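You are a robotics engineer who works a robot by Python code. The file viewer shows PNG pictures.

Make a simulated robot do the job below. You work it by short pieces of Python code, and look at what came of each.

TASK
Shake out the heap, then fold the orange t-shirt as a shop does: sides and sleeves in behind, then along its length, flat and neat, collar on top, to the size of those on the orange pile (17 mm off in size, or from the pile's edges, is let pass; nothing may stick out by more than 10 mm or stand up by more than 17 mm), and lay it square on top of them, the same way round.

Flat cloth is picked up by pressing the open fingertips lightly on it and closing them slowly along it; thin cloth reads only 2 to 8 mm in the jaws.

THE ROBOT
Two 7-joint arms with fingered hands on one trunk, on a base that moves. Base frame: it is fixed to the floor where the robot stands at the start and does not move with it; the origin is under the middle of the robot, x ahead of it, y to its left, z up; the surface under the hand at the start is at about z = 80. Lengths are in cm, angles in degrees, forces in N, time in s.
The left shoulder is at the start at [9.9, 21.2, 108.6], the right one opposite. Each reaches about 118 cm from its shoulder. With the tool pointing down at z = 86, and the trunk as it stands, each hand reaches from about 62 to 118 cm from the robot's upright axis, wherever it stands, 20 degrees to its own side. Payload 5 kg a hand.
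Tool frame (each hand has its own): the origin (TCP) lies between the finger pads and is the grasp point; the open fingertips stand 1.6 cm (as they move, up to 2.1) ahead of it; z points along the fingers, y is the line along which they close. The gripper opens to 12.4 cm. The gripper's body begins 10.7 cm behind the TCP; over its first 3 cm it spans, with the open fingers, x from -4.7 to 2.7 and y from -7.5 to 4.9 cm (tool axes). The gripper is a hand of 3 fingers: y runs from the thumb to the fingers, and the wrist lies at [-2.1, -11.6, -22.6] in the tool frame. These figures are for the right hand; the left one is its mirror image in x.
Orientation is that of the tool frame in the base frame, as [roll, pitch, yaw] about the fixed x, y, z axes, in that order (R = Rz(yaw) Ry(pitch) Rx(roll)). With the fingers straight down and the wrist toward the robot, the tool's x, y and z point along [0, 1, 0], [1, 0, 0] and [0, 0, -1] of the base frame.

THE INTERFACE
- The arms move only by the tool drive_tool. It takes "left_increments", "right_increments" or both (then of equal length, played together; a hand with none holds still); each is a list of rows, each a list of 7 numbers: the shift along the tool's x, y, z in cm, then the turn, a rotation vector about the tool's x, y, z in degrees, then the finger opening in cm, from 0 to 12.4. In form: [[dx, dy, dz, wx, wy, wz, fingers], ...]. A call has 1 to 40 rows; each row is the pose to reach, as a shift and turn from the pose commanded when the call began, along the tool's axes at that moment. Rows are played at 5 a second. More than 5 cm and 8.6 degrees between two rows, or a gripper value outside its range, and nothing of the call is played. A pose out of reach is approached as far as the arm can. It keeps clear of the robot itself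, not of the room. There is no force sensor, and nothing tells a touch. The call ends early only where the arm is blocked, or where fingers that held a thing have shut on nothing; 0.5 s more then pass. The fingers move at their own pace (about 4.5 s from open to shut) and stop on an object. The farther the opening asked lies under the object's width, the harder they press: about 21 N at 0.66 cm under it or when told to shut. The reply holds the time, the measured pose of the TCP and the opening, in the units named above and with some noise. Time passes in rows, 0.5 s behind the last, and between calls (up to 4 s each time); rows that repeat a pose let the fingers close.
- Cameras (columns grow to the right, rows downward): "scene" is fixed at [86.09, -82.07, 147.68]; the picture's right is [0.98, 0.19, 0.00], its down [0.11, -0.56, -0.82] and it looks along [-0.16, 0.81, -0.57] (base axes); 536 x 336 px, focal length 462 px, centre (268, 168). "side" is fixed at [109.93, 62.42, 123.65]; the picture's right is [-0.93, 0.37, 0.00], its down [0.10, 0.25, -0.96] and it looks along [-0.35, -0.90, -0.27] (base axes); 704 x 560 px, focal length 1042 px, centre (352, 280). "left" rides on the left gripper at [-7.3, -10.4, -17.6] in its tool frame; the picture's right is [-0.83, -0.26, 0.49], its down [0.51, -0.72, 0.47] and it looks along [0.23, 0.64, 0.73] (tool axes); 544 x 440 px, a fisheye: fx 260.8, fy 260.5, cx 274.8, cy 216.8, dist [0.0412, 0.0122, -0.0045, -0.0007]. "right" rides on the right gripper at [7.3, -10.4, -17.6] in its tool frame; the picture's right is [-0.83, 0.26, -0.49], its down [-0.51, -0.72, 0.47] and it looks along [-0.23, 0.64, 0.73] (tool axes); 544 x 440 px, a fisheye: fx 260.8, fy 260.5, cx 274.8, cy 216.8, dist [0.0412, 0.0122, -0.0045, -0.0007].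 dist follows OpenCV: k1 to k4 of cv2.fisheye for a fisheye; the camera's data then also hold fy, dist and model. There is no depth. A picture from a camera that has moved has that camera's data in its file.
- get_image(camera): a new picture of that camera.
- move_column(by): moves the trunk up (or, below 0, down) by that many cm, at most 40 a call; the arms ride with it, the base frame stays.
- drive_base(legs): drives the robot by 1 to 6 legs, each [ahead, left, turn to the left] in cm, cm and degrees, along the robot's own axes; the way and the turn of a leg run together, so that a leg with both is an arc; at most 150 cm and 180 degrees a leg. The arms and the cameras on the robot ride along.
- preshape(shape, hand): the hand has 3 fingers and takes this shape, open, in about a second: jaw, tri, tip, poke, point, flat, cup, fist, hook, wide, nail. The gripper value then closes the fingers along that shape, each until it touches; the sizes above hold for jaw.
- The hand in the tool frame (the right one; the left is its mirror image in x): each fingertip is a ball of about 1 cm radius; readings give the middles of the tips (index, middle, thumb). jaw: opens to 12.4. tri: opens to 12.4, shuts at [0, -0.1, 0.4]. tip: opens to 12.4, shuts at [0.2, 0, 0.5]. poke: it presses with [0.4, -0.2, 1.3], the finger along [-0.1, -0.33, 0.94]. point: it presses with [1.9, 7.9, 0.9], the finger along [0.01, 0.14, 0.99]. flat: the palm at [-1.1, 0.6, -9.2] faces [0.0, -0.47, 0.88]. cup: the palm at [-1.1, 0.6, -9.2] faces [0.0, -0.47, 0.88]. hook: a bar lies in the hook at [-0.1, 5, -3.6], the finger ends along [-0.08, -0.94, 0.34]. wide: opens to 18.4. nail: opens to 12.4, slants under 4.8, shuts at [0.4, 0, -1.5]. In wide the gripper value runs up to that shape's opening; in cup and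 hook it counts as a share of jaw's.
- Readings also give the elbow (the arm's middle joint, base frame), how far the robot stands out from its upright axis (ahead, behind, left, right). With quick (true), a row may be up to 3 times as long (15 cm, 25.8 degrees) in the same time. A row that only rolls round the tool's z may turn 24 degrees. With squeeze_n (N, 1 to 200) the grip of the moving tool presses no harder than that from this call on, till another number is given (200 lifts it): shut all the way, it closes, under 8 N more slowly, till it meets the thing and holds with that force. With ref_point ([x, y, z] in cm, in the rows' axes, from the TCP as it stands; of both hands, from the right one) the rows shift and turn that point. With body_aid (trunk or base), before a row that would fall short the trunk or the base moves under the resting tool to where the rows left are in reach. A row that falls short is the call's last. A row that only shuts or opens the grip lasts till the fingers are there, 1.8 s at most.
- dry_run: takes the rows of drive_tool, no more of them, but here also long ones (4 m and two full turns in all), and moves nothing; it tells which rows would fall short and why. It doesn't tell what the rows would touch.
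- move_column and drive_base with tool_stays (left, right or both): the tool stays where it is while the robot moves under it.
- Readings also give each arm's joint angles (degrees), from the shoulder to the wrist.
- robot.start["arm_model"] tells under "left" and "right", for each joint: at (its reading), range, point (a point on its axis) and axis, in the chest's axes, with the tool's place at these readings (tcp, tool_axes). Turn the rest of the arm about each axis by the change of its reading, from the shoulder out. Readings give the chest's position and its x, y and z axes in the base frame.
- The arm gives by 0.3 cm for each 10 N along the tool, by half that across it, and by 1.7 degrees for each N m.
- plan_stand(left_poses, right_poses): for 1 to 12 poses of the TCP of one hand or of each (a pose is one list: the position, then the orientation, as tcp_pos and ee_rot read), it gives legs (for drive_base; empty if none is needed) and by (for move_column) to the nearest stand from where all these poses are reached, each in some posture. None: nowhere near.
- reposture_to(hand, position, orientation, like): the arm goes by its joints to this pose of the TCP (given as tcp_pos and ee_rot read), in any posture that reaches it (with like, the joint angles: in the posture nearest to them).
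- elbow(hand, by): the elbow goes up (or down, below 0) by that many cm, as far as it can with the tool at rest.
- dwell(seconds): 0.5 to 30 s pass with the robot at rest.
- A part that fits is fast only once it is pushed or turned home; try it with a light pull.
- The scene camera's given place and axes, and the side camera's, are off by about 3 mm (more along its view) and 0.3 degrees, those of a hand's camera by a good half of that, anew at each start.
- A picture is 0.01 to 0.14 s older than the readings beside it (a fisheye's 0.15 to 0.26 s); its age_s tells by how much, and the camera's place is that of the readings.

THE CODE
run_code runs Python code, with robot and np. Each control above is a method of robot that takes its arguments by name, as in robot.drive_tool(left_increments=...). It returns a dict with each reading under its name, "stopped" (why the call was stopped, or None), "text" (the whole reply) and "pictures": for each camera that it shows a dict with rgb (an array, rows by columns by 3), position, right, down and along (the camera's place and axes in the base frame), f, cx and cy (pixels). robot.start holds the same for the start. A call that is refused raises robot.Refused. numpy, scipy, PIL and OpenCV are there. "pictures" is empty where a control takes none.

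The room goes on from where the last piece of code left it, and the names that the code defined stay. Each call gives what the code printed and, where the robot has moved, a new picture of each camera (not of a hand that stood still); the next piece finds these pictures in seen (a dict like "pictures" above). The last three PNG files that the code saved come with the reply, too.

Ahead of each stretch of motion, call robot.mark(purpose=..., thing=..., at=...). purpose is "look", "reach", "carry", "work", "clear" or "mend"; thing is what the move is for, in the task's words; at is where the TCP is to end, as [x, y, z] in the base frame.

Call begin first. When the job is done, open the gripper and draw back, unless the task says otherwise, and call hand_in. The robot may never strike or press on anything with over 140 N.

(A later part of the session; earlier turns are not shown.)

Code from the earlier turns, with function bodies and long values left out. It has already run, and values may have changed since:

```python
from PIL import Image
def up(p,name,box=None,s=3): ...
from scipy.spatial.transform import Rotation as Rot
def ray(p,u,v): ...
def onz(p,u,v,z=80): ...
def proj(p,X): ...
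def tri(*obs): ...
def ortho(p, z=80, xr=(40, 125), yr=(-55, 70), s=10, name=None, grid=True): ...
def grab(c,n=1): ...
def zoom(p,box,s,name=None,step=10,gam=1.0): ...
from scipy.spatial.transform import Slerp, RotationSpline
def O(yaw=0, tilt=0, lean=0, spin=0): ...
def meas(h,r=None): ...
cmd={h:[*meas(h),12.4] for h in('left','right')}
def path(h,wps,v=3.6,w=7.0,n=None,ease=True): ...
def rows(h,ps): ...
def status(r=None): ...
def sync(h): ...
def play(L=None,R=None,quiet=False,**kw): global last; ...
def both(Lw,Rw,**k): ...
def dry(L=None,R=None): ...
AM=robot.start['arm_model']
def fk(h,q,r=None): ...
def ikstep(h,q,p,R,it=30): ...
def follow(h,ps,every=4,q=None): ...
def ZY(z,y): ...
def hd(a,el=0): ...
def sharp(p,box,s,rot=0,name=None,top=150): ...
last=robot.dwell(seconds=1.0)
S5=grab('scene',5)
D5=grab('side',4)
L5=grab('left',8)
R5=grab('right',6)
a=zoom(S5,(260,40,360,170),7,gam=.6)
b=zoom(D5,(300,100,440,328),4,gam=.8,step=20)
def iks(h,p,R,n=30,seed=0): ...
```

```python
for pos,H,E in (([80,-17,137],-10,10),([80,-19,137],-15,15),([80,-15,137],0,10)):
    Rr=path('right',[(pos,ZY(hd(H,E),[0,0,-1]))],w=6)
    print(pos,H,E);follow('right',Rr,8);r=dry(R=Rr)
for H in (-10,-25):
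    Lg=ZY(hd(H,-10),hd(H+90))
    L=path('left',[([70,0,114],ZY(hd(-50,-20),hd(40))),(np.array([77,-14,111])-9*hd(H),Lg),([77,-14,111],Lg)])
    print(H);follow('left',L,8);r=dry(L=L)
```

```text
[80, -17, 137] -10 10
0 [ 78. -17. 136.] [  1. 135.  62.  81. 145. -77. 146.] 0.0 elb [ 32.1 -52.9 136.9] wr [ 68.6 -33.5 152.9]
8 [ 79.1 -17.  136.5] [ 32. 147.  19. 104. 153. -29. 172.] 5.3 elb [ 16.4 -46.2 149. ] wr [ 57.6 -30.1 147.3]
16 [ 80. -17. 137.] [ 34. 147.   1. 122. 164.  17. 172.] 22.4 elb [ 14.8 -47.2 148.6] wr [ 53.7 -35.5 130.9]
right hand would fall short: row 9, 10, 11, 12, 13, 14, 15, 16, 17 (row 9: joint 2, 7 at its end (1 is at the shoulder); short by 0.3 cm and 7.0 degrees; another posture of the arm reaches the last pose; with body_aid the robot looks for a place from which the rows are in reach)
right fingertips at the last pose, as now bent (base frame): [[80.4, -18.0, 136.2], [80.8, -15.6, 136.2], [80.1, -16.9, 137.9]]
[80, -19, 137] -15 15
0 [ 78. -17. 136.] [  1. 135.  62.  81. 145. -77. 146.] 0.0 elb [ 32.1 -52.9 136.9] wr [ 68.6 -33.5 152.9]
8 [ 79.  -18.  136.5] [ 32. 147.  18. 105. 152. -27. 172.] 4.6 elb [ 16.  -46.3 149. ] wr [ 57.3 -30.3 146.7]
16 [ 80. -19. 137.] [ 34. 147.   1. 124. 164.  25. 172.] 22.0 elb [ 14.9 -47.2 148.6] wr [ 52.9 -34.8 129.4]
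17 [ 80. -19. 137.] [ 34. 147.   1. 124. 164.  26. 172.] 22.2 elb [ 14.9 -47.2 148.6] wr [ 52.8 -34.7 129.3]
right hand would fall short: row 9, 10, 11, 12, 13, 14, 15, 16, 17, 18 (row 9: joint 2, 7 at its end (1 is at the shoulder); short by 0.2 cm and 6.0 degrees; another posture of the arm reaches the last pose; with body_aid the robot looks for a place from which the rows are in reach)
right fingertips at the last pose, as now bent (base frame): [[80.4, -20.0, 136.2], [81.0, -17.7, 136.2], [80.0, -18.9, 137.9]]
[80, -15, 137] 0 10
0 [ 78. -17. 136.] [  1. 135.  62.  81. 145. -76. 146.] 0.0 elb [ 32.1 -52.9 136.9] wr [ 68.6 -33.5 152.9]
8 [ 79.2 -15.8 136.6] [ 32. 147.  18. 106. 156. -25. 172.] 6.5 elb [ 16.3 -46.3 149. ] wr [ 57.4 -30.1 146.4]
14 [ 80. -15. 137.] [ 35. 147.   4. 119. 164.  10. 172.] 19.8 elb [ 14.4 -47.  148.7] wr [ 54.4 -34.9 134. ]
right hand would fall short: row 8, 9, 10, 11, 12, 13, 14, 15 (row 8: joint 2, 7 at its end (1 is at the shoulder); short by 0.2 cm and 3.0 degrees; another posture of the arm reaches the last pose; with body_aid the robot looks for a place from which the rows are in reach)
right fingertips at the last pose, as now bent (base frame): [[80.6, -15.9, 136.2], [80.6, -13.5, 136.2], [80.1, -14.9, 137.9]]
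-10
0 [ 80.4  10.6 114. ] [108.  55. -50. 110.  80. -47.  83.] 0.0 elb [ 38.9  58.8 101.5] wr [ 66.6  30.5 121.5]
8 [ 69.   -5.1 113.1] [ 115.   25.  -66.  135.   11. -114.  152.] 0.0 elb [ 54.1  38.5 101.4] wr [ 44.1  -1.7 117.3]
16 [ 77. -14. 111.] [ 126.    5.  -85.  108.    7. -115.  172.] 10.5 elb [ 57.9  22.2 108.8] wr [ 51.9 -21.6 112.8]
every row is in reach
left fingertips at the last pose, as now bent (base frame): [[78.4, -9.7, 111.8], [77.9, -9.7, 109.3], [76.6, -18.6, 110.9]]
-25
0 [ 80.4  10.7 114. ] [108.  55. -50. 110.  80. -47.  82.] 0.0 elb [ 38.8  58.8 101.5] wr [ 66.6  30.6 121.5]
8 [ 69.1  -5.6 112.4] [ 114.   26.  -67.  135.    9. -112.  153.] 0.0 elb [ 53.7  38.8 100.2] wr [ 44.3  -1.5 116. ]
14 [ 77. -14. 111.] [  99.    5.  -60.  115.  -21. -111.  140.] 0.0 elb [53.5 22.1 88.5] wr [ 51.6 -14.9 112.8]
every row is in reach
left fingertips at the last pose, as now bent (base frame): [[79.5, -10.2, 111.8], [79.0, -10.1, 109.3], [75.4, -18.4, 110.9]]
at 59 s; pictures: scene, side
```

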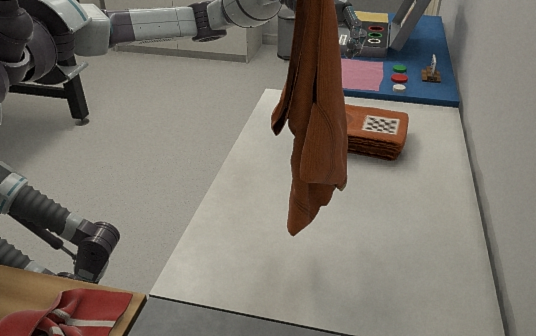

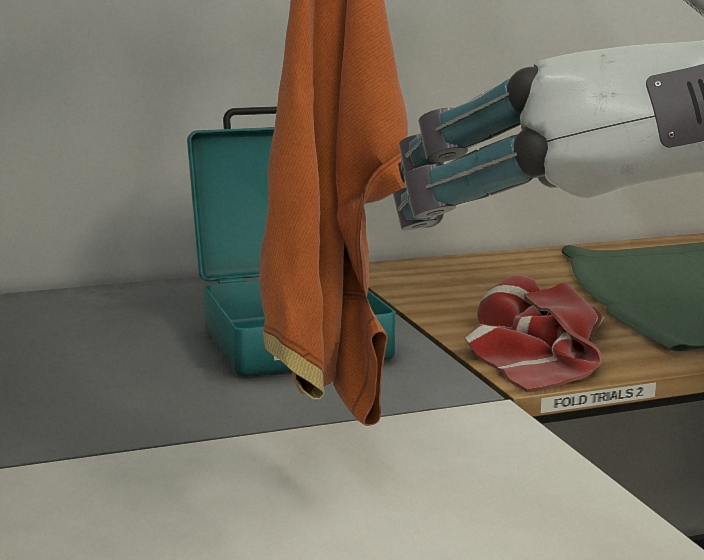

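```python
def HS(H,E,roll,h='right'):
    s=1 if h=='right' else -1
    return ZY(hd(H,E),hd(H-90*s))*Rot.from_euler('z',s*roll,degrees=True)
print(np.degrees((HS(68,-15,90).inv()*cmd['right'][1]).magnitude()))
for pos,H,E,ro in (([80,-16,137],0,5,30),([82,-16,137],-10,10,20),([80,-14,137],0,15,40),([80,-18,137],-10,-10,10)):
    Rr=path('right',[([79,-17,136.5],HS(40,0,45)),(pos,HS(H,E,ro))],w=6)
    print(pos,H,E,ro);follow('right',Rr,8);r=dry(R=Rr)
```

```text
1.5299963995625235e-14
[80, -16, 137] 0 5 30
0 [ 78. -17. 136.] [  1. 135.  62.  81. 145. -77. 145.] 0.0 elb [ 32.1 -52.9 136.9] wr [ 68.6 -33.5 153. ]
8 [ 78.8 -17.  136.4] [ 17. 133.  46. 107. 103. -43. 172.] 0.2 elb [ 23.4 -54.4 140.5] wr [ 57.  -25.9 145.9]
16 [ 79.8 -16.3 136.9] [ -52.  147.  132.  113.   21. -115.  172.] 2.5 elb [ 51.4 -45.  112.1] wr [ 56.1 -11.  140.2]
19 [ 80. -16. 137.] [ -50.  147.  125.  111.   13. -115.  172.] 5.0 elb [ 51.4 -44.8 113.7] wr [ 58.1  -9.  139. ]
right hand would fall short: row 16, 17, 18, 19, 20 (row 16: joint 2, 7 at its end (1 is at the shoulder); short by 0.3 cm and 5.0 degrees; another posture of the arm reaches the last pose; with body_aid the robot looks for a place from which the rows are in reach)
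right fingertips at the last pose, as now bent (base frame): [[80.4, -17.2, 137.4], [80.6, -16.0, 135.3], [80.2, -15.2, 137.4]]
[82, -16, 137] -10 10 20
0 [ 78. -17. 136.] [  1. 135.  62.  81. 145. -77. 145.] 0.0 elb [ 32.1 -52.9 136.9] wr [ 68.6 -33.4 153. ]
8 [ 78.8 -17.  136.4] [ 21. 135.  41. 108. 103. -40. 172.] 0.9 elb [ 22.1 -53.2 142.2] wr [ 56.6 -25.6 145.5]
16 [ 80.7 -16.5 136.8] [ 35. 147.   4. 129. 164.  44. 102.] 25.1 elb [ 14.1 -47.  148.8] wr [ 50.2 -30.9 128.6]
21 [ 82. -16. 137.] [-55. 147. 126. 107. 164. 115. -20.] 12.5 elb [ 51.7 -44.8 109.7] wr [ 63.6 -10.4 134.9]
right hand would fall short: row 17, 18, 19, 20, 21, 22 (row 17: joint 2, 6, 7 at its end (1 is at the shoulder); short by 0.4 cm and 5.0 degrees; another posture of the arm reaches the last pose; with body_aid the robot looks for a place from which the rows are in reach)
right fingertips at the last pose, as now bent (base frame): [[82.1, -17.2, 137.6], [82.6, -16.5, 135.4], [82.3, -15.2, 137.2]]
[80, -14, 137] 0 15 40
0 [ 78. -17. 136.] [  1. 135.  62.  81. 145. -77. 145.] 0.0 elb [ 32.1 -52.9 136.9] wr [ 68.6 -33.5 153. ]
8 [ 78.8 -17.  136.4] [ 17. 133.  46. 107. 103. -43. 172.] 0.2 elb [ 23.4 -54.4 140.5] wr [ 57.  -25.9 145.9]
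16 [ 79.8 -14.9 136.9] [ -59.  147.  139.  115.   11. -115.  172.] 8.7 elb [ 51.4 -45.2 107.2] wr [ 56.1 -13.9 138.1]
19 [ 80. -14. 137.] [ -59.  147.  135.  113.   -0. -115.  172.] 12.1 elb [ 51.5 -45.1 107.6] wr [ 58.3 -12.4 136.8]
right hand would fall short: row 15, 16, 17, 18, 19, 20 (row 15: joint 2, 7 at its end (1 is at the shoulder); short by 0.6 cm and 6.0 degrees; another posture of the arm reaches the last pose; with body_aid the robot looks for a place from which the rows are in reach)
right fingertips at the last pose, as now bent (base frame): [[80.4, -15.3, 137.2], [80.8, -13.7, 135.4], [80.1, -13.2, 137.5]]
[80, -18, 137] -10 -10 10
0 [ 78. -17. 136.] [  1. 135.  62.  81. 145. -77. 145.] 0.0 elb [ 32.2 -52.9 136.9] wr [ 68.6 -33.5 153. ]
8 [ 78.8 -17.  136.4] [ 16. 133.  47. 107. 103. -44. 172.] 0.0 elb [ 23.8 -54.6 140. ] wr [ 57.1 -26.  146.1]
16 [ 79.6 -17.4 136.8] [ -40.  143.  119.  110.   40. -115.  172.] 0.0 elb [ 48.2 -47.8 120.1] wr [ 55.9 -11.1 143.7]
22 [ 80. -18. 137.] [ -21.  147.   90.  104.   41. -115.  172.] 6.2 elb [ 45.5 -44.2 131.1] wr [ 60.2  -3.6 140.9]
right hand would fall short: row 18, 19, 20, 21, 22, 23 (row 18: joint 6, 7 at its end (1 is at the shoulder); short by 0.1 cm and 3.0 degrees; another posture of the arm reaches the last pose; with body_aid the robot looks for a place from which the rows are in reach)
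right fingertips at the last pose, as now bent (base frame): [[80.3, -19.1, 137.7], [80.0, -18.6, 135.3], [80.4, -17.1, 137.0]]
at 59 s; pictures: scene, side
```

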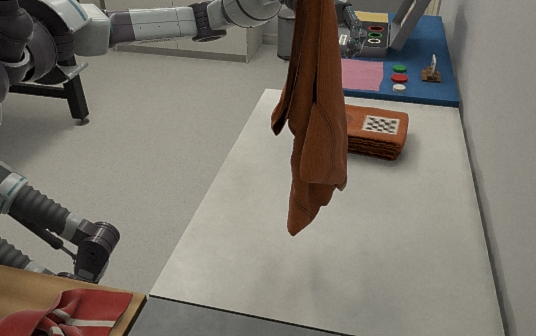

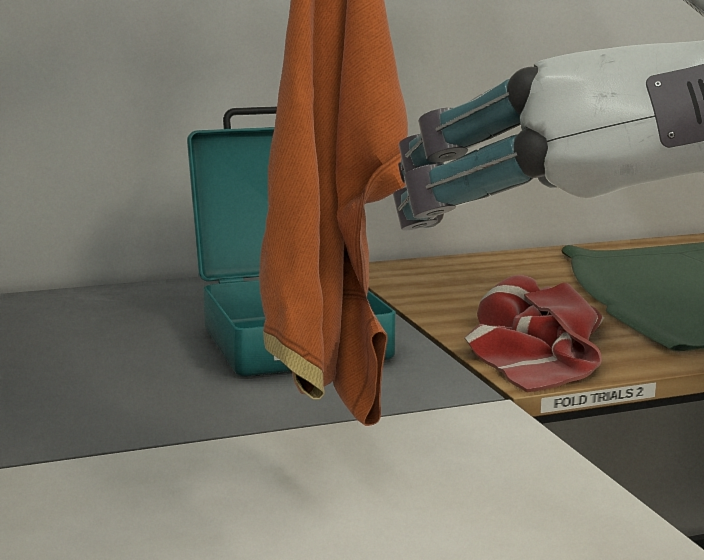

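```python
q0=np.array(last['right_joint angles'])
for pos,H,E,ro in (([80,-14,137],0,0,30),([80,-14,137],0,5,70),([80,-14,137],5,-10,0)):
    print(pos,H,E,ro)
    for m,q,e in iks('right',pos,HS(H,E,ro),n=40)[:8]: print(round(m),q.round(),e)
```

```text
[80, -14, 137] 0 0 30
1 [106. -22.  -5. 107. 124. 105. -66.] [52.8 -3.1 96.9]
0 [ 108.  -10.  -15.  107.  -44. -115.  123.] [ 55.7 -11.9  97.6]
0 [ 155.   33.  -83.  107.   44. -115. -162.] [ 46.5 -44.2 129.3]
0 [ 106.  -23.   -4.  107.  -57. -104.  114.] [52.4 -2.2 96.9]
0 [ 155.   33.  -83.  107.   44. -115. -162.] [ 46.6 -44.2 129.2]
0 [ 106.  -23.   -4.  107.  -57. -104.  114.] [52.4 -2.2 96.9]
0 [106. -23.  -4. 107. 123. 104. -66.] [52.4 -2.2 96.9]
0 [106. -23.  -4. 107. 123. 104. -66.] [52.4 -2.2 96.9]
[80, -14, 137] 0 5 70
4 [ -26.  143.  103.  107.   59. -101. -130.] [ 45.1 -47.3 128.2]
3 [  -2.  144.   73.  107.   74.  -82. -122.] [ 35.9 -46.8 139.7]
0 [ 136.   30.  -53.  107.   44. -115. -142.] [ 51.7 -42.8 118.1]
0 [ 136.   30.  -53.  107.   44. -115. -142.] [ 51.7 -42.8 118.1]
0 [ 136.   30.  -53.  107.   44. -115. -142.] [ 51.7 -42.8 118.1]
0 [ 136.   30.  -53.  107. -136.  115.   38.] [ 51.7 -42.7 118. ]
[80, -14, 137] 5 -10 0
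7 [ 107.   -6.  -17.  111.  -41. -108.   94.] [ 55.8 -15.4  95.9]
6 [104. -17.  -8. 111. 129.  99. -95.] [53.4 -6.5 94.7]
0 [110.   4. -25. 111. 149. 115. -77.] [ 56.8 -22.9  98.5]
0 [ -16.  144.   84.  111.   42. -108.  172.] [ 42.4 -46.1 133.5]
0 [103. -23.  -4. 111. -56. -94.  81.] [51.8 -2.2 94.8]
0 [103. -23.  -4. 111. -56. -94.  81.] [51.8 -2.2 94.8]
0 [103. -23.  -4. 111. 124.  94. -99.] [51.8 -2.2 94.8]
0 [103. -23.  -4. 111. 124.  94. -99.] [51.8 -2.2 94.8]
at 59 s; pictures: none, as the robot has not moved
```

```python
for pos,H,E,ro in (([90,-19,137],20,3,40),([92,-21,137],12,5,35),([92,-19,137],15,0,25)):
    Rr=path('right',[([83,-18,136.5],HS(45,-3,50)),(pos,HS(H,E,ro))],w=6)
    print(pos,H,E,ro);follow('right',Rr,8);r=dry(R=Rr)
for H in (-10,-25):
    Lg=HS(H,-10,0,'left')
    L=path('left',[([76,0,114],HS(-50,-20,0,'left')),(np.array([88,-17,111])-9*hd(H),Lg),([88,-17,111],Lg)])
    print(H);follow('left',L,8);r=dry(L=L)
```

```text
[90, -19, 137] 20 3 40
0 [ 78. -17. 136.] [  1. 135.  62.  81. 145. -77. 145.] 0.0 elb [ 32.1 -52.9 136.9] wr [ 68.6 -33.5 153. ]
8 [ 83.  -18.  136.5] [ 13. 134.  47. 103. 101. -40. 169.] 0.0 elb [ 26.  -53.9 139.8] wr [ 60.9 -27.1 145.1]
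14 [ 90. -19. 137.] [-54. 146. 134. 101.  32. -96. 172.] 0.0 elb [ 50.8 -46.1 111.2] wr [ 65.  -17.2 141.6]
every row is in reach
right fingertips at the last pose, as now bent (base frame): [[90.8, -20.1, 137.1], [90.4, -18.6, 135.3], [89.9, -18.2, 137.5]]
[92, -21, 137] 12 5 35
0 [ 78.1 -17.  136. ] [  1. 135.  62.  81. 145. -77. 145.] 0.0 elb [ 32.2 -52.9 136.9] wr [ 68.6 -33.5 153. ]
8 [ 82.9 -18.  136.5] [ 13. 134.  47. 103. 102. -41. 167.] 0.0 elb [ 26.1 -54.  139.6] wr [ 61.  -27.3 145.4]
16 [ 92. -21. 137.] [-54. 147. 131.  98.  21. -98. 172.] 0.2 elb [ 51.5 -44.9 110.9] wr [ 67.4 -15.4 139.9]
every row is in reach
right fingertips at the last pose, as now bent (base frame): [[92.6, -22.2, 137.2], [92.5, -20.8, 135.3], [92.0, -20.2, 137.4]]
[92, -19, 137] 15 0 25
0 [ 78.1 -17.  136. ] [  1. 135.  62.  81. 145. -77. 145.] 0.0 elb [ 32.2 -52.9 136.9] wr [ 68.6 -33.5 153. ]
8 [ 83.  -18.  136.5] [ 13. 134.  47. 103. 101. -40. 168.] 0.0 elb [ 26.  -53.9 139.7] wr [ 60.9 -27.2 145.2]
16 [ 92. -19. 137.] [-42. 142. 113.  98.  30. -93. 172.] 0.0 elb [ 48.7 -47.7 118.2] wr [ 67.3 -13.8 139.9]
every row is in reach
right fingertips at the last pose, as now bent (base frame): [[92.7, -20.0, 137.4], [92.4, -19.1, 135.2], [92.0, -18.1, 137.3]]
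-10
0 [ 80.7  10.6 114. ] [108.  55. -50. 109.  80. -47.  82.] 0.0 elb [ 39.   58.7 101.5] wr [ 66.8  30.6 121.5]
8 [ 76.4  -6.2 113.1] [ 113.   24.  -65.  125.    9. -105.  149.] 0.0 elb [ 54.   38.  100.1] wr [ 51.6  -2.8 117.3]
16 [ 88. -17. 111.] [  98.   -9.  -53.   89.  -37. -106.  139.] 0.0 elb [52.3 10.9 88.7] wr [ 63.8 -24.5 112.8]
every row is in reach
left fingertips at the last pose, as now bent (base frame): [[89.4, -12.7, 111.8], [88.9, -12.7, 109.3], [87.5, -21.6, 110.9]]
-25
0 [ 80.6  10.7 114. ] [108.  55. -50. 109.  80. -47.  82.] 0.0 elb [ 38.9  58.7 101.5] wr [ 66.8  30.7 121.5]
8 [ 77.3  -7.3 112.4] [ 112.   24.  -65.  124.    7. -102.  149.] 0.0 elb [53.9 37.7 98.9] wr [ 52.4  -3.2 115.9]
14 [ 88. -17. 111.] [ 114.    7.  -72.   98.   -5. -101.  157.] 0.0 elb [57.  24.  99.7] wr [ 62.6 -17.9 112.8]
every row is in reach
left fingertips at the last pose, as now bent (base frame): [[90.5, -13.2, 111.8], [90.0, -13.1, 109.3], [86.4, -21.4, 110.9]]
at 59 s; pictures: scene, side
```

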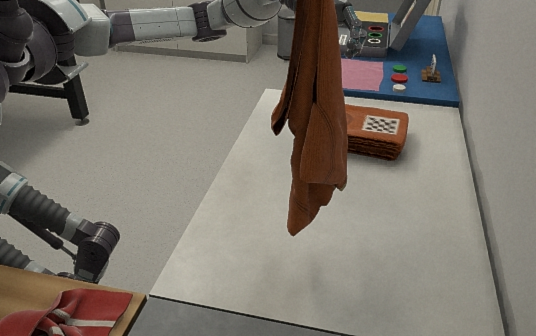

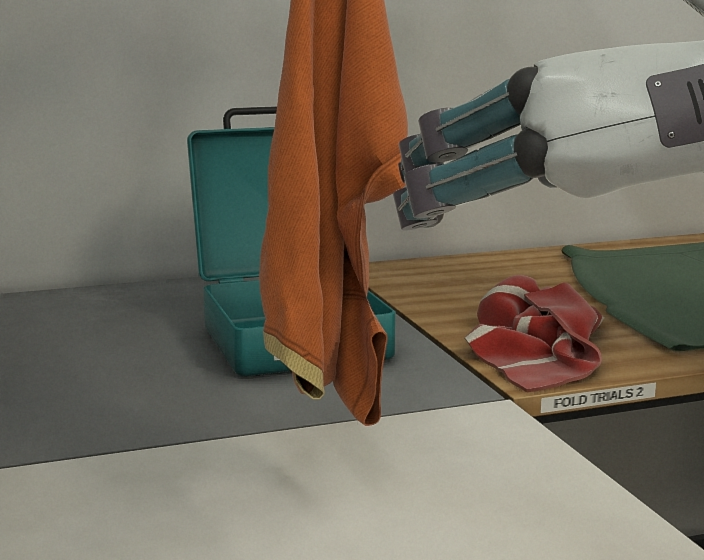

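```python
Rr=path('right',[([83,-18,137],HS(45,-3,50)),([92,-19,138],HS(15,0,25))],w=5)
L=path('left',[([77,2,114],HS(-55,-20,0,'left'),6),([77,-9,113],HS(-25,-12,0,'left'),5)],n=len(Rr))
r=dry(L,Rr)
if 'every row is in reach' in r:
    robot.mark(purpose='reach',thing='second hem corner of the hanging t-shirt',at=[88,-17,112])
    play(L,Rr)
```

```text
right hand would fall short: row 14, 15, 16, 17, 18, 19, 20, 21 (row 14: joint 2, 7 at its end (1 is at the shoulder); short by 0.9 cm and 5.0 degrees; another posture of the arm reaches the last pose; with body_aid the robot looks for a place from which the rows are in reach)
left fingertips at the last pose, as now bent (base frame): [[79.5, -5.2, 113.8], [79.0, -5.1, 111.3], [75.4, -13.4, 112.9]]
right fingertips at the last pose, as now bent (base frame): [[92.7, -20.0, 138.4], [92.4, -19.1, 136.3], [92.0, -18.1, 138.3]]
at 59 s; pictures: scene, side
```

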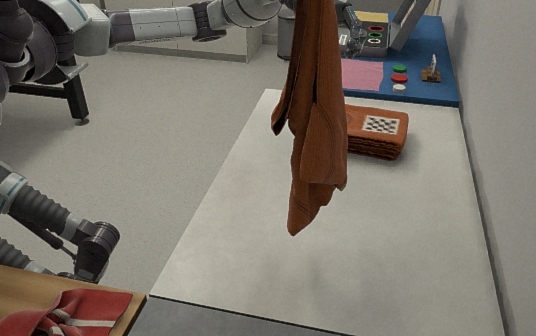

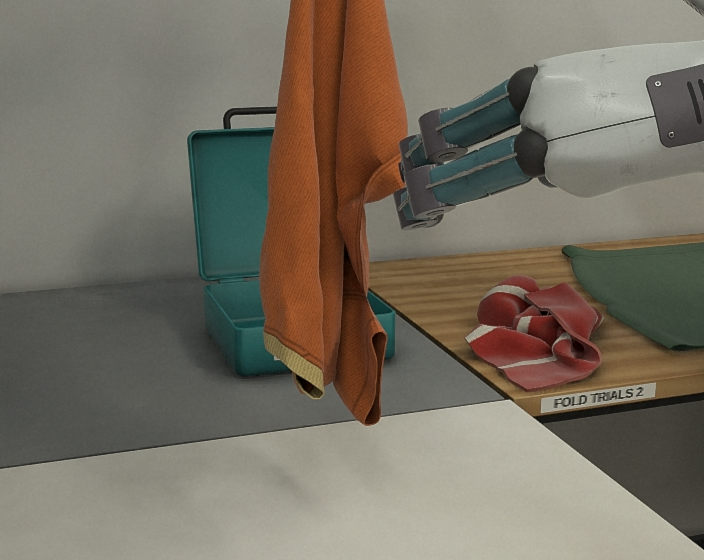

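```python
for mid,ro,E in ((40,20,0),(35,10,0),(30,10,-8)):
    Rr=path('right',[([83,-19,136.5],HS(48,-5,mid)),([92,-20,137],HS(15,E,ro))],w=5.5)
    L=path('left',[([77,2,114],HS(-55,-20,0,'left'),6),([77,-9,113],HS(-25,-12,0,'left'),5)],n=len(Rr))
    r=dry(L,Rr)
    if 'every row is in reach' in r:
        robot.mark(purpose='reach',thing='second hem corner of the hanging t-shirt',at=[88,-17,112])
        play(L,Rr);break
```

```text
every row is in reach
left fingertips at the last pose, as now bent (base frame): [[79.5, -5.2, 113.8], [79.0, -5.1, 111.3], [75.4, -13.4, 112.9]]
right fingertips at the last pose, as now bent (base frame): [[92.7, -21.0, 137.5], [92.5, -20.2, 135.3], [92.0, -19.1, 137.2]]
TEXT ["left joints allow a turn about the tool's z of: [190.0, -40.0]", "right joints allow a turn about the tool's z of: [10.0, -220.0]"]
left [ 77.   -9.  112.9] [-178.6, 77.9, 156.4] gap 5.05 err [ 0.   0.  -0.1] 0.3 J [111.0, 14.9, -66.1, 119.5, -4.0, -115.3, 150.5] elb [55.7, 30.3, 97.6]
right [ 91.9 -20.  137. ] [-89.8, -69.8, -75.1] gap 0.3 err [-0.1  0.   0. ] 0.2 J [-37.3, 139.7, 105.5, 99.3, 31.1, -89.8, 172.7] elb [46.8, -49.51, 120.52]
t 63.7 stopped None
at 64 s; pictures: scene, right, left, side
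```

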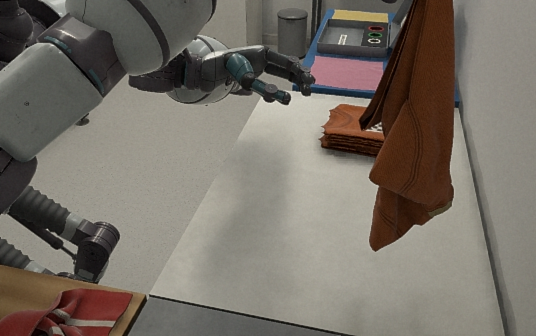

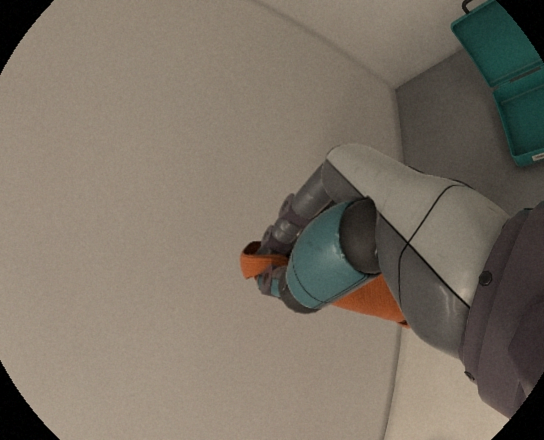

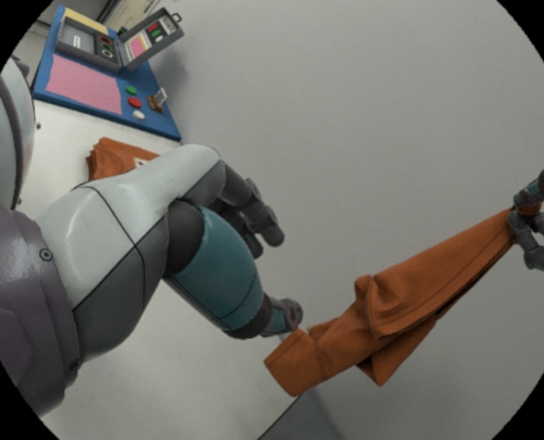

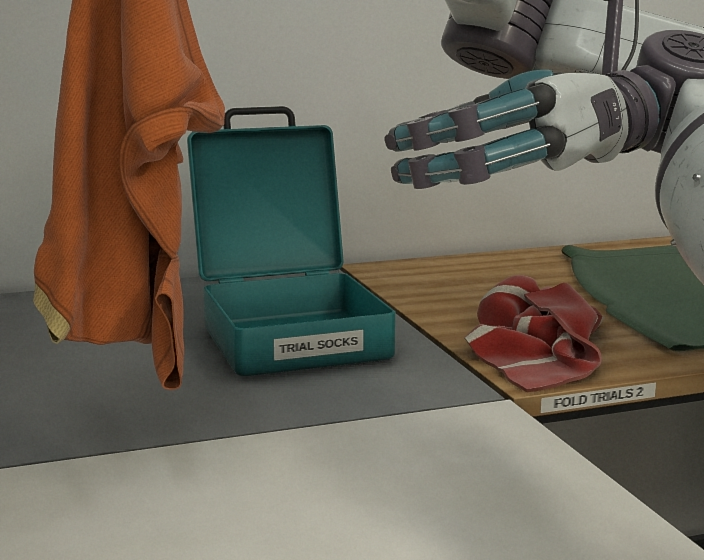

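```python
S6=grab('scene',4);D6=grab('side',4);L6=grab('left',8)
a=zoom(S6,(345,70,425,160),9,gam=.6);b=zoom(D6,(110,50,245,185),6,gam=.8,step=10)
Image.fromarray(np.hstack([a,b])).save('b.png')
sharp(L6,(330,250,450,370),9,name='a.png',top=200)
```

```text
at 66 s; pictures: b.png, a.png
```

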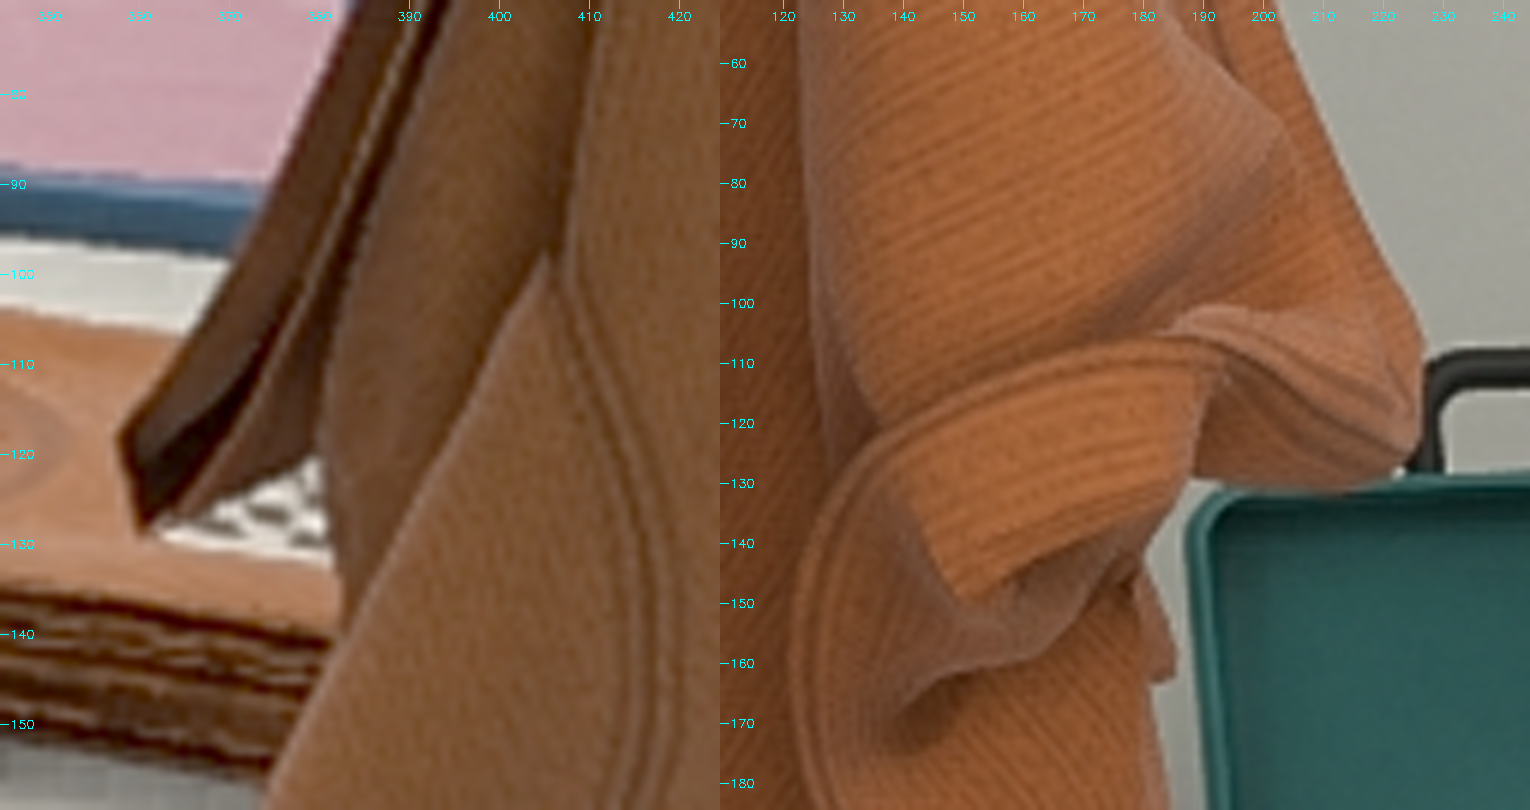

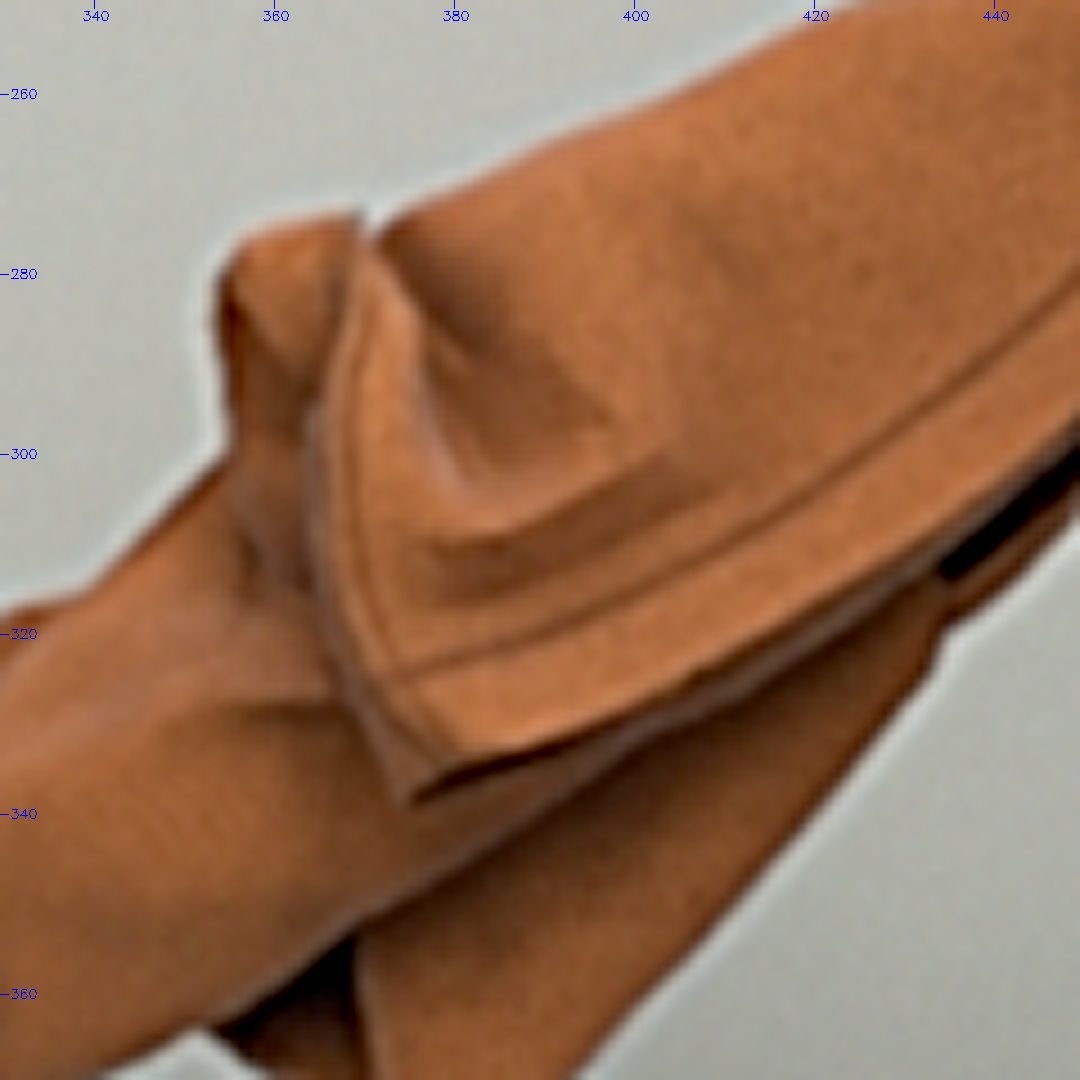

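```python
DZ=-10 # side camera rows read about 10 px low
print('tip',tri((S6,360,128),(L6,375.5,339)),'seam end',tri((S6,358,118),(L6,382,334)))
for nm,l,d in (('seam/hemline',(373,324),(221,120)),('seam mid',(368,300),(205,113)),('seam kink',(369,277),(188,107)),('bulge',(403,299),(202,72))):
    X,e=tri((L6,*l),(D6,d[0],d[1]+DZ));print(nm,X,e,proj(S6,X))
for u in [(400,330),(420,318),(435,313)]:
    o,d=ray(L6,*u);print(u,[ (o+d*t,proj(S6,o+d*t).round()) for t in (30,32,34)])
print(tri((S6,380,121),(L6,368,332)))
```

```text
tip (array([ 88.1, -21.2, 113.5]), [0.21, 0.21]) seam end (array([ 87.6, -20.8, 114.8]), [0.34, 0.34])
seam/hemline [ 88.7 -19.7 114.1] [0.28, 0.28] [363.8 121. ]
seam mid [ 90.5 -17.1 114.8] [0.46, 0.46] [377.  110.1]
seam kink [ 92.4 -14.9 115.8] [0.2, 0.2] [390.4  98.8]
bulge [ 90.3 -19.2 118.2] [0.03, 0.03] [378.4  95.6]
(400, 330) [(array([ 86. , -21. , 116.9]), array([347., 107.])), (array([ 87.9, -21.6, 116.4]), array([360., 113.])), (array([ 89.7, -22.2, 116. ]), array([372., 119.]))]
(420, 318) [(array([ 86.5, -21.1, 119.3]), array([352.,  92.])), (array([ 88.4, -21.7, 119. ]), array([365.,  97.])), (array([ 90.2, -22.3, 118.7]), array([379., 102.]))]
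(435, 313) [(array([ 86.6, -21.5, 120.9]), array([354.,  83.])), (array([ 88.4, -22.1, 120.7]), array([367.,  87.])), (array([ 90.3, -22.8, 120.5]), array([381.,  91.]))]
(array([ 90.5, -20.1, 113.3]), [1.25, 1.25])
at 66 s; pictures: none, as the robot has not moved
```

```python
Lg=HS(-12,-6,0,'left')
L=path('left',[([84,-16.2,115],Lg,11),([91.1,-17.5,115.2],Lg,11)],v=2.0)
follow('left',L,4);r=dry(L=L)
if 'every row is in reach' in r:
    robot.mark(purpose='reach',thing='second hem corner of the hanging t-shirt',at=[91.1,-17.5,115.2])
    play(L=L)
    L7=grab('left',5);sharp(L7,(200,170,430,400),5,name='a.png',top=200)
```

```text
0 [ 77.2  -9.4 113.1] [ 111.   14.  -66.  119.   -5. -115.  150.] 0.2 elb [55.8 29.8 97.7] wr [ 51.9 -10.6 115.6]
4 [ 81.4 -14.7 114.6] [ 109.    3.  -64.  104.  -19. -115.  147.] 0.4 elb [56.1 20.  95.6] wr [ 56.4 -19.5 115.6]
8 [ 87.7 -17.2 115.2] [ 110.   -2.  -64.   90.  -22. -110.  151.] 0.0 elb [56.2 16.  97.1] wr [ 63.1 -23.8 115.4]
11 [ 91.1 -17.5 115.2] [ 111.   -3.  -63.   85.  -21. -106.  152.] 0.0 elb [56.3 15.2 97.8] wr [ 66.5 -24.1 115.4]
every row is in reach
left fingertips at the last pose, as now bent (base frame): [[92.4, -14.2, 116.0], [92.1, -14.2, 113.5], [90.7, -21.2, 115.1]]
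TEXT ["left joints allow a turn about the tool's z of: [190.0, -40.0]"]
left [ 91.1 -17.5 115.1] [176.9, 84.2, 165.0] gap 11.1 err [ 0.   0.  -0.1] 0.4 J [114.8, -1.5, -68.1, 84.8, -15.9, -107.2, 156.1] elb [57.01, 16.6, 100.6]
right [ 92.  -20.  137.1] [-89.4, -69.8, -75.4] gap 0.29 err [-0.   0.   0.1] 0.3 J [-37.3, 139.7, 105.5, 99.2, 31.0, -89.7, 172.8] elb [46.81, -49.4, 120.61]
t 68.8 stopped None
at 69 s; pictures: scene, left, side, a.png
```

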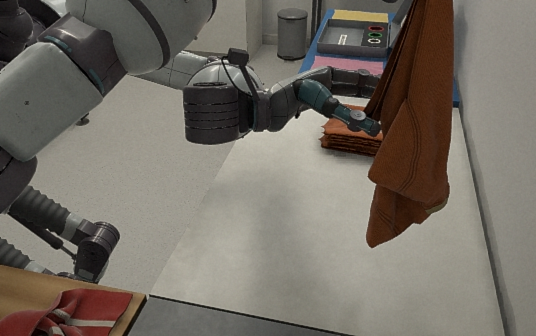

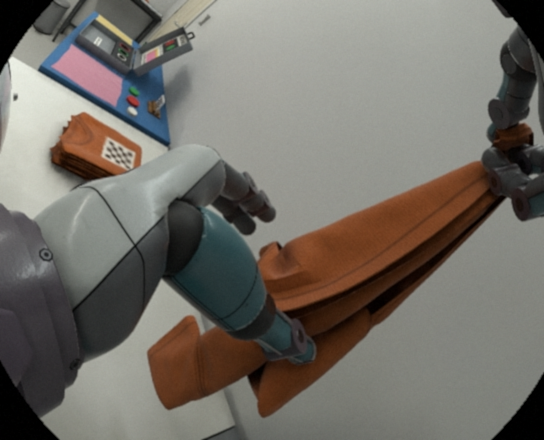

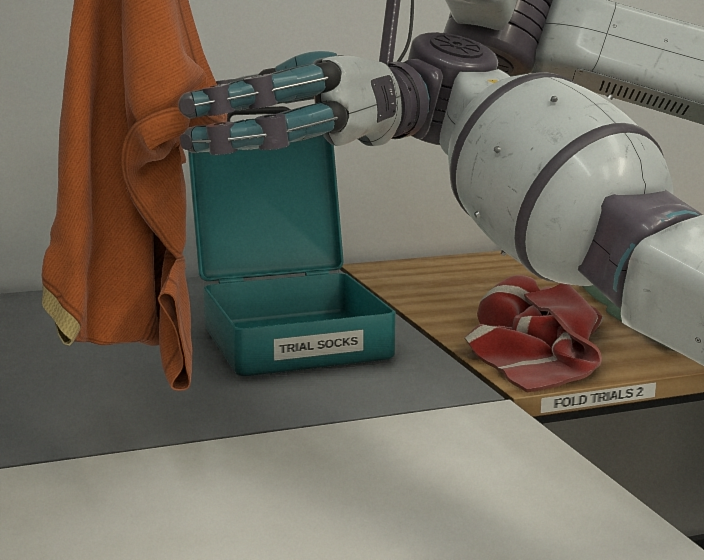

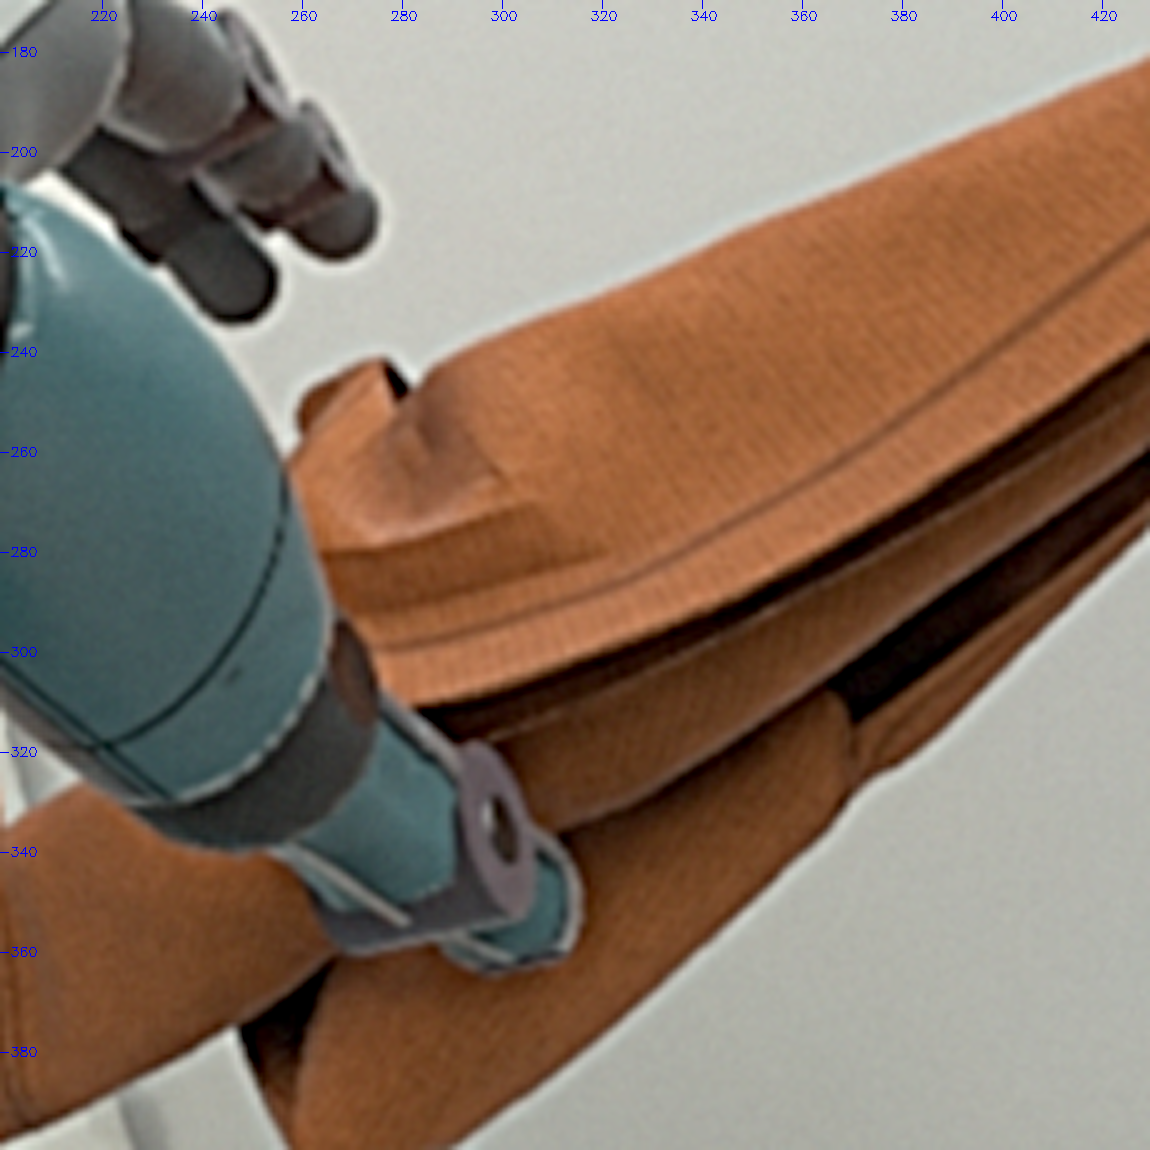

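```python
def lin(h,pts):
    # pts: (pos, rot, gap, nrows); straight pieces
    p0,r0,g0=cmd[h];out=[]
    for p,r,g,n in pts:
        p=p0 if p is None else np.array(p,float);r=r0 if r is None else r;g=g0 if g is None else g
        sl=Slerp([0,1],Rot.concatenate([r0,r]))
        for i in range(1,n+1):
            s=i/n;out.append((p0+(p-p0)*s,sl(s),g0+(g-g0)*s))
        p0,r0,g0=p,r,g
    return out
L=lin('left',[([91.2,-16.4,115.3],None,8,6),([88.9,-16.3,115.4],None,3,9),([88.4,-17.3,115.4],None,0,6),(None,None,0,3)])
play(L=L);print(last['left_fingertips'])
L7=grab('left',5);sharp(L7,(200,170,430,400),5,name='a.png',top=200)
a=zoom(grab('scene',3),(325,60,425,160),8,gam=.6);b=zoom(grab('side',2),(110,30,310,230),4,gam=.8,step=20)
Image.fromarray(np.hstack([a,b])).save('b.png')
```

```text
TEXT ["left joints allow a turn about the tool's z of: [190.0, -30.0]"]
left [ 88.3 -17.3 115.4] [177.0, 84.1, 165.0] gap 0.59 err [-0.1 -0.   0. ] 0.3 J [112.4, -1.8, -65.7, 89.2, -19.4, -110.0, 152.5] elb [56.6, 16.41, 98.59]
right [ 92. -20. 137.] [-89.8, -69.8, -75.1] gap 0.29 err [-0.  0.  0.] 0.2 J [-37.2, 139.8, 105.5, 99.2, 31.1, -89.8, 172.7] elb [46.77, -49.41, 120.5]
t 74.1 stopped None
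[[-0.89, 1.05, 0.42], [1.51, 0.84, 0.24], [0.04, -0.67, 0.13]]
at 74 s; pictures: scene, left, side, a.png, b.png
```

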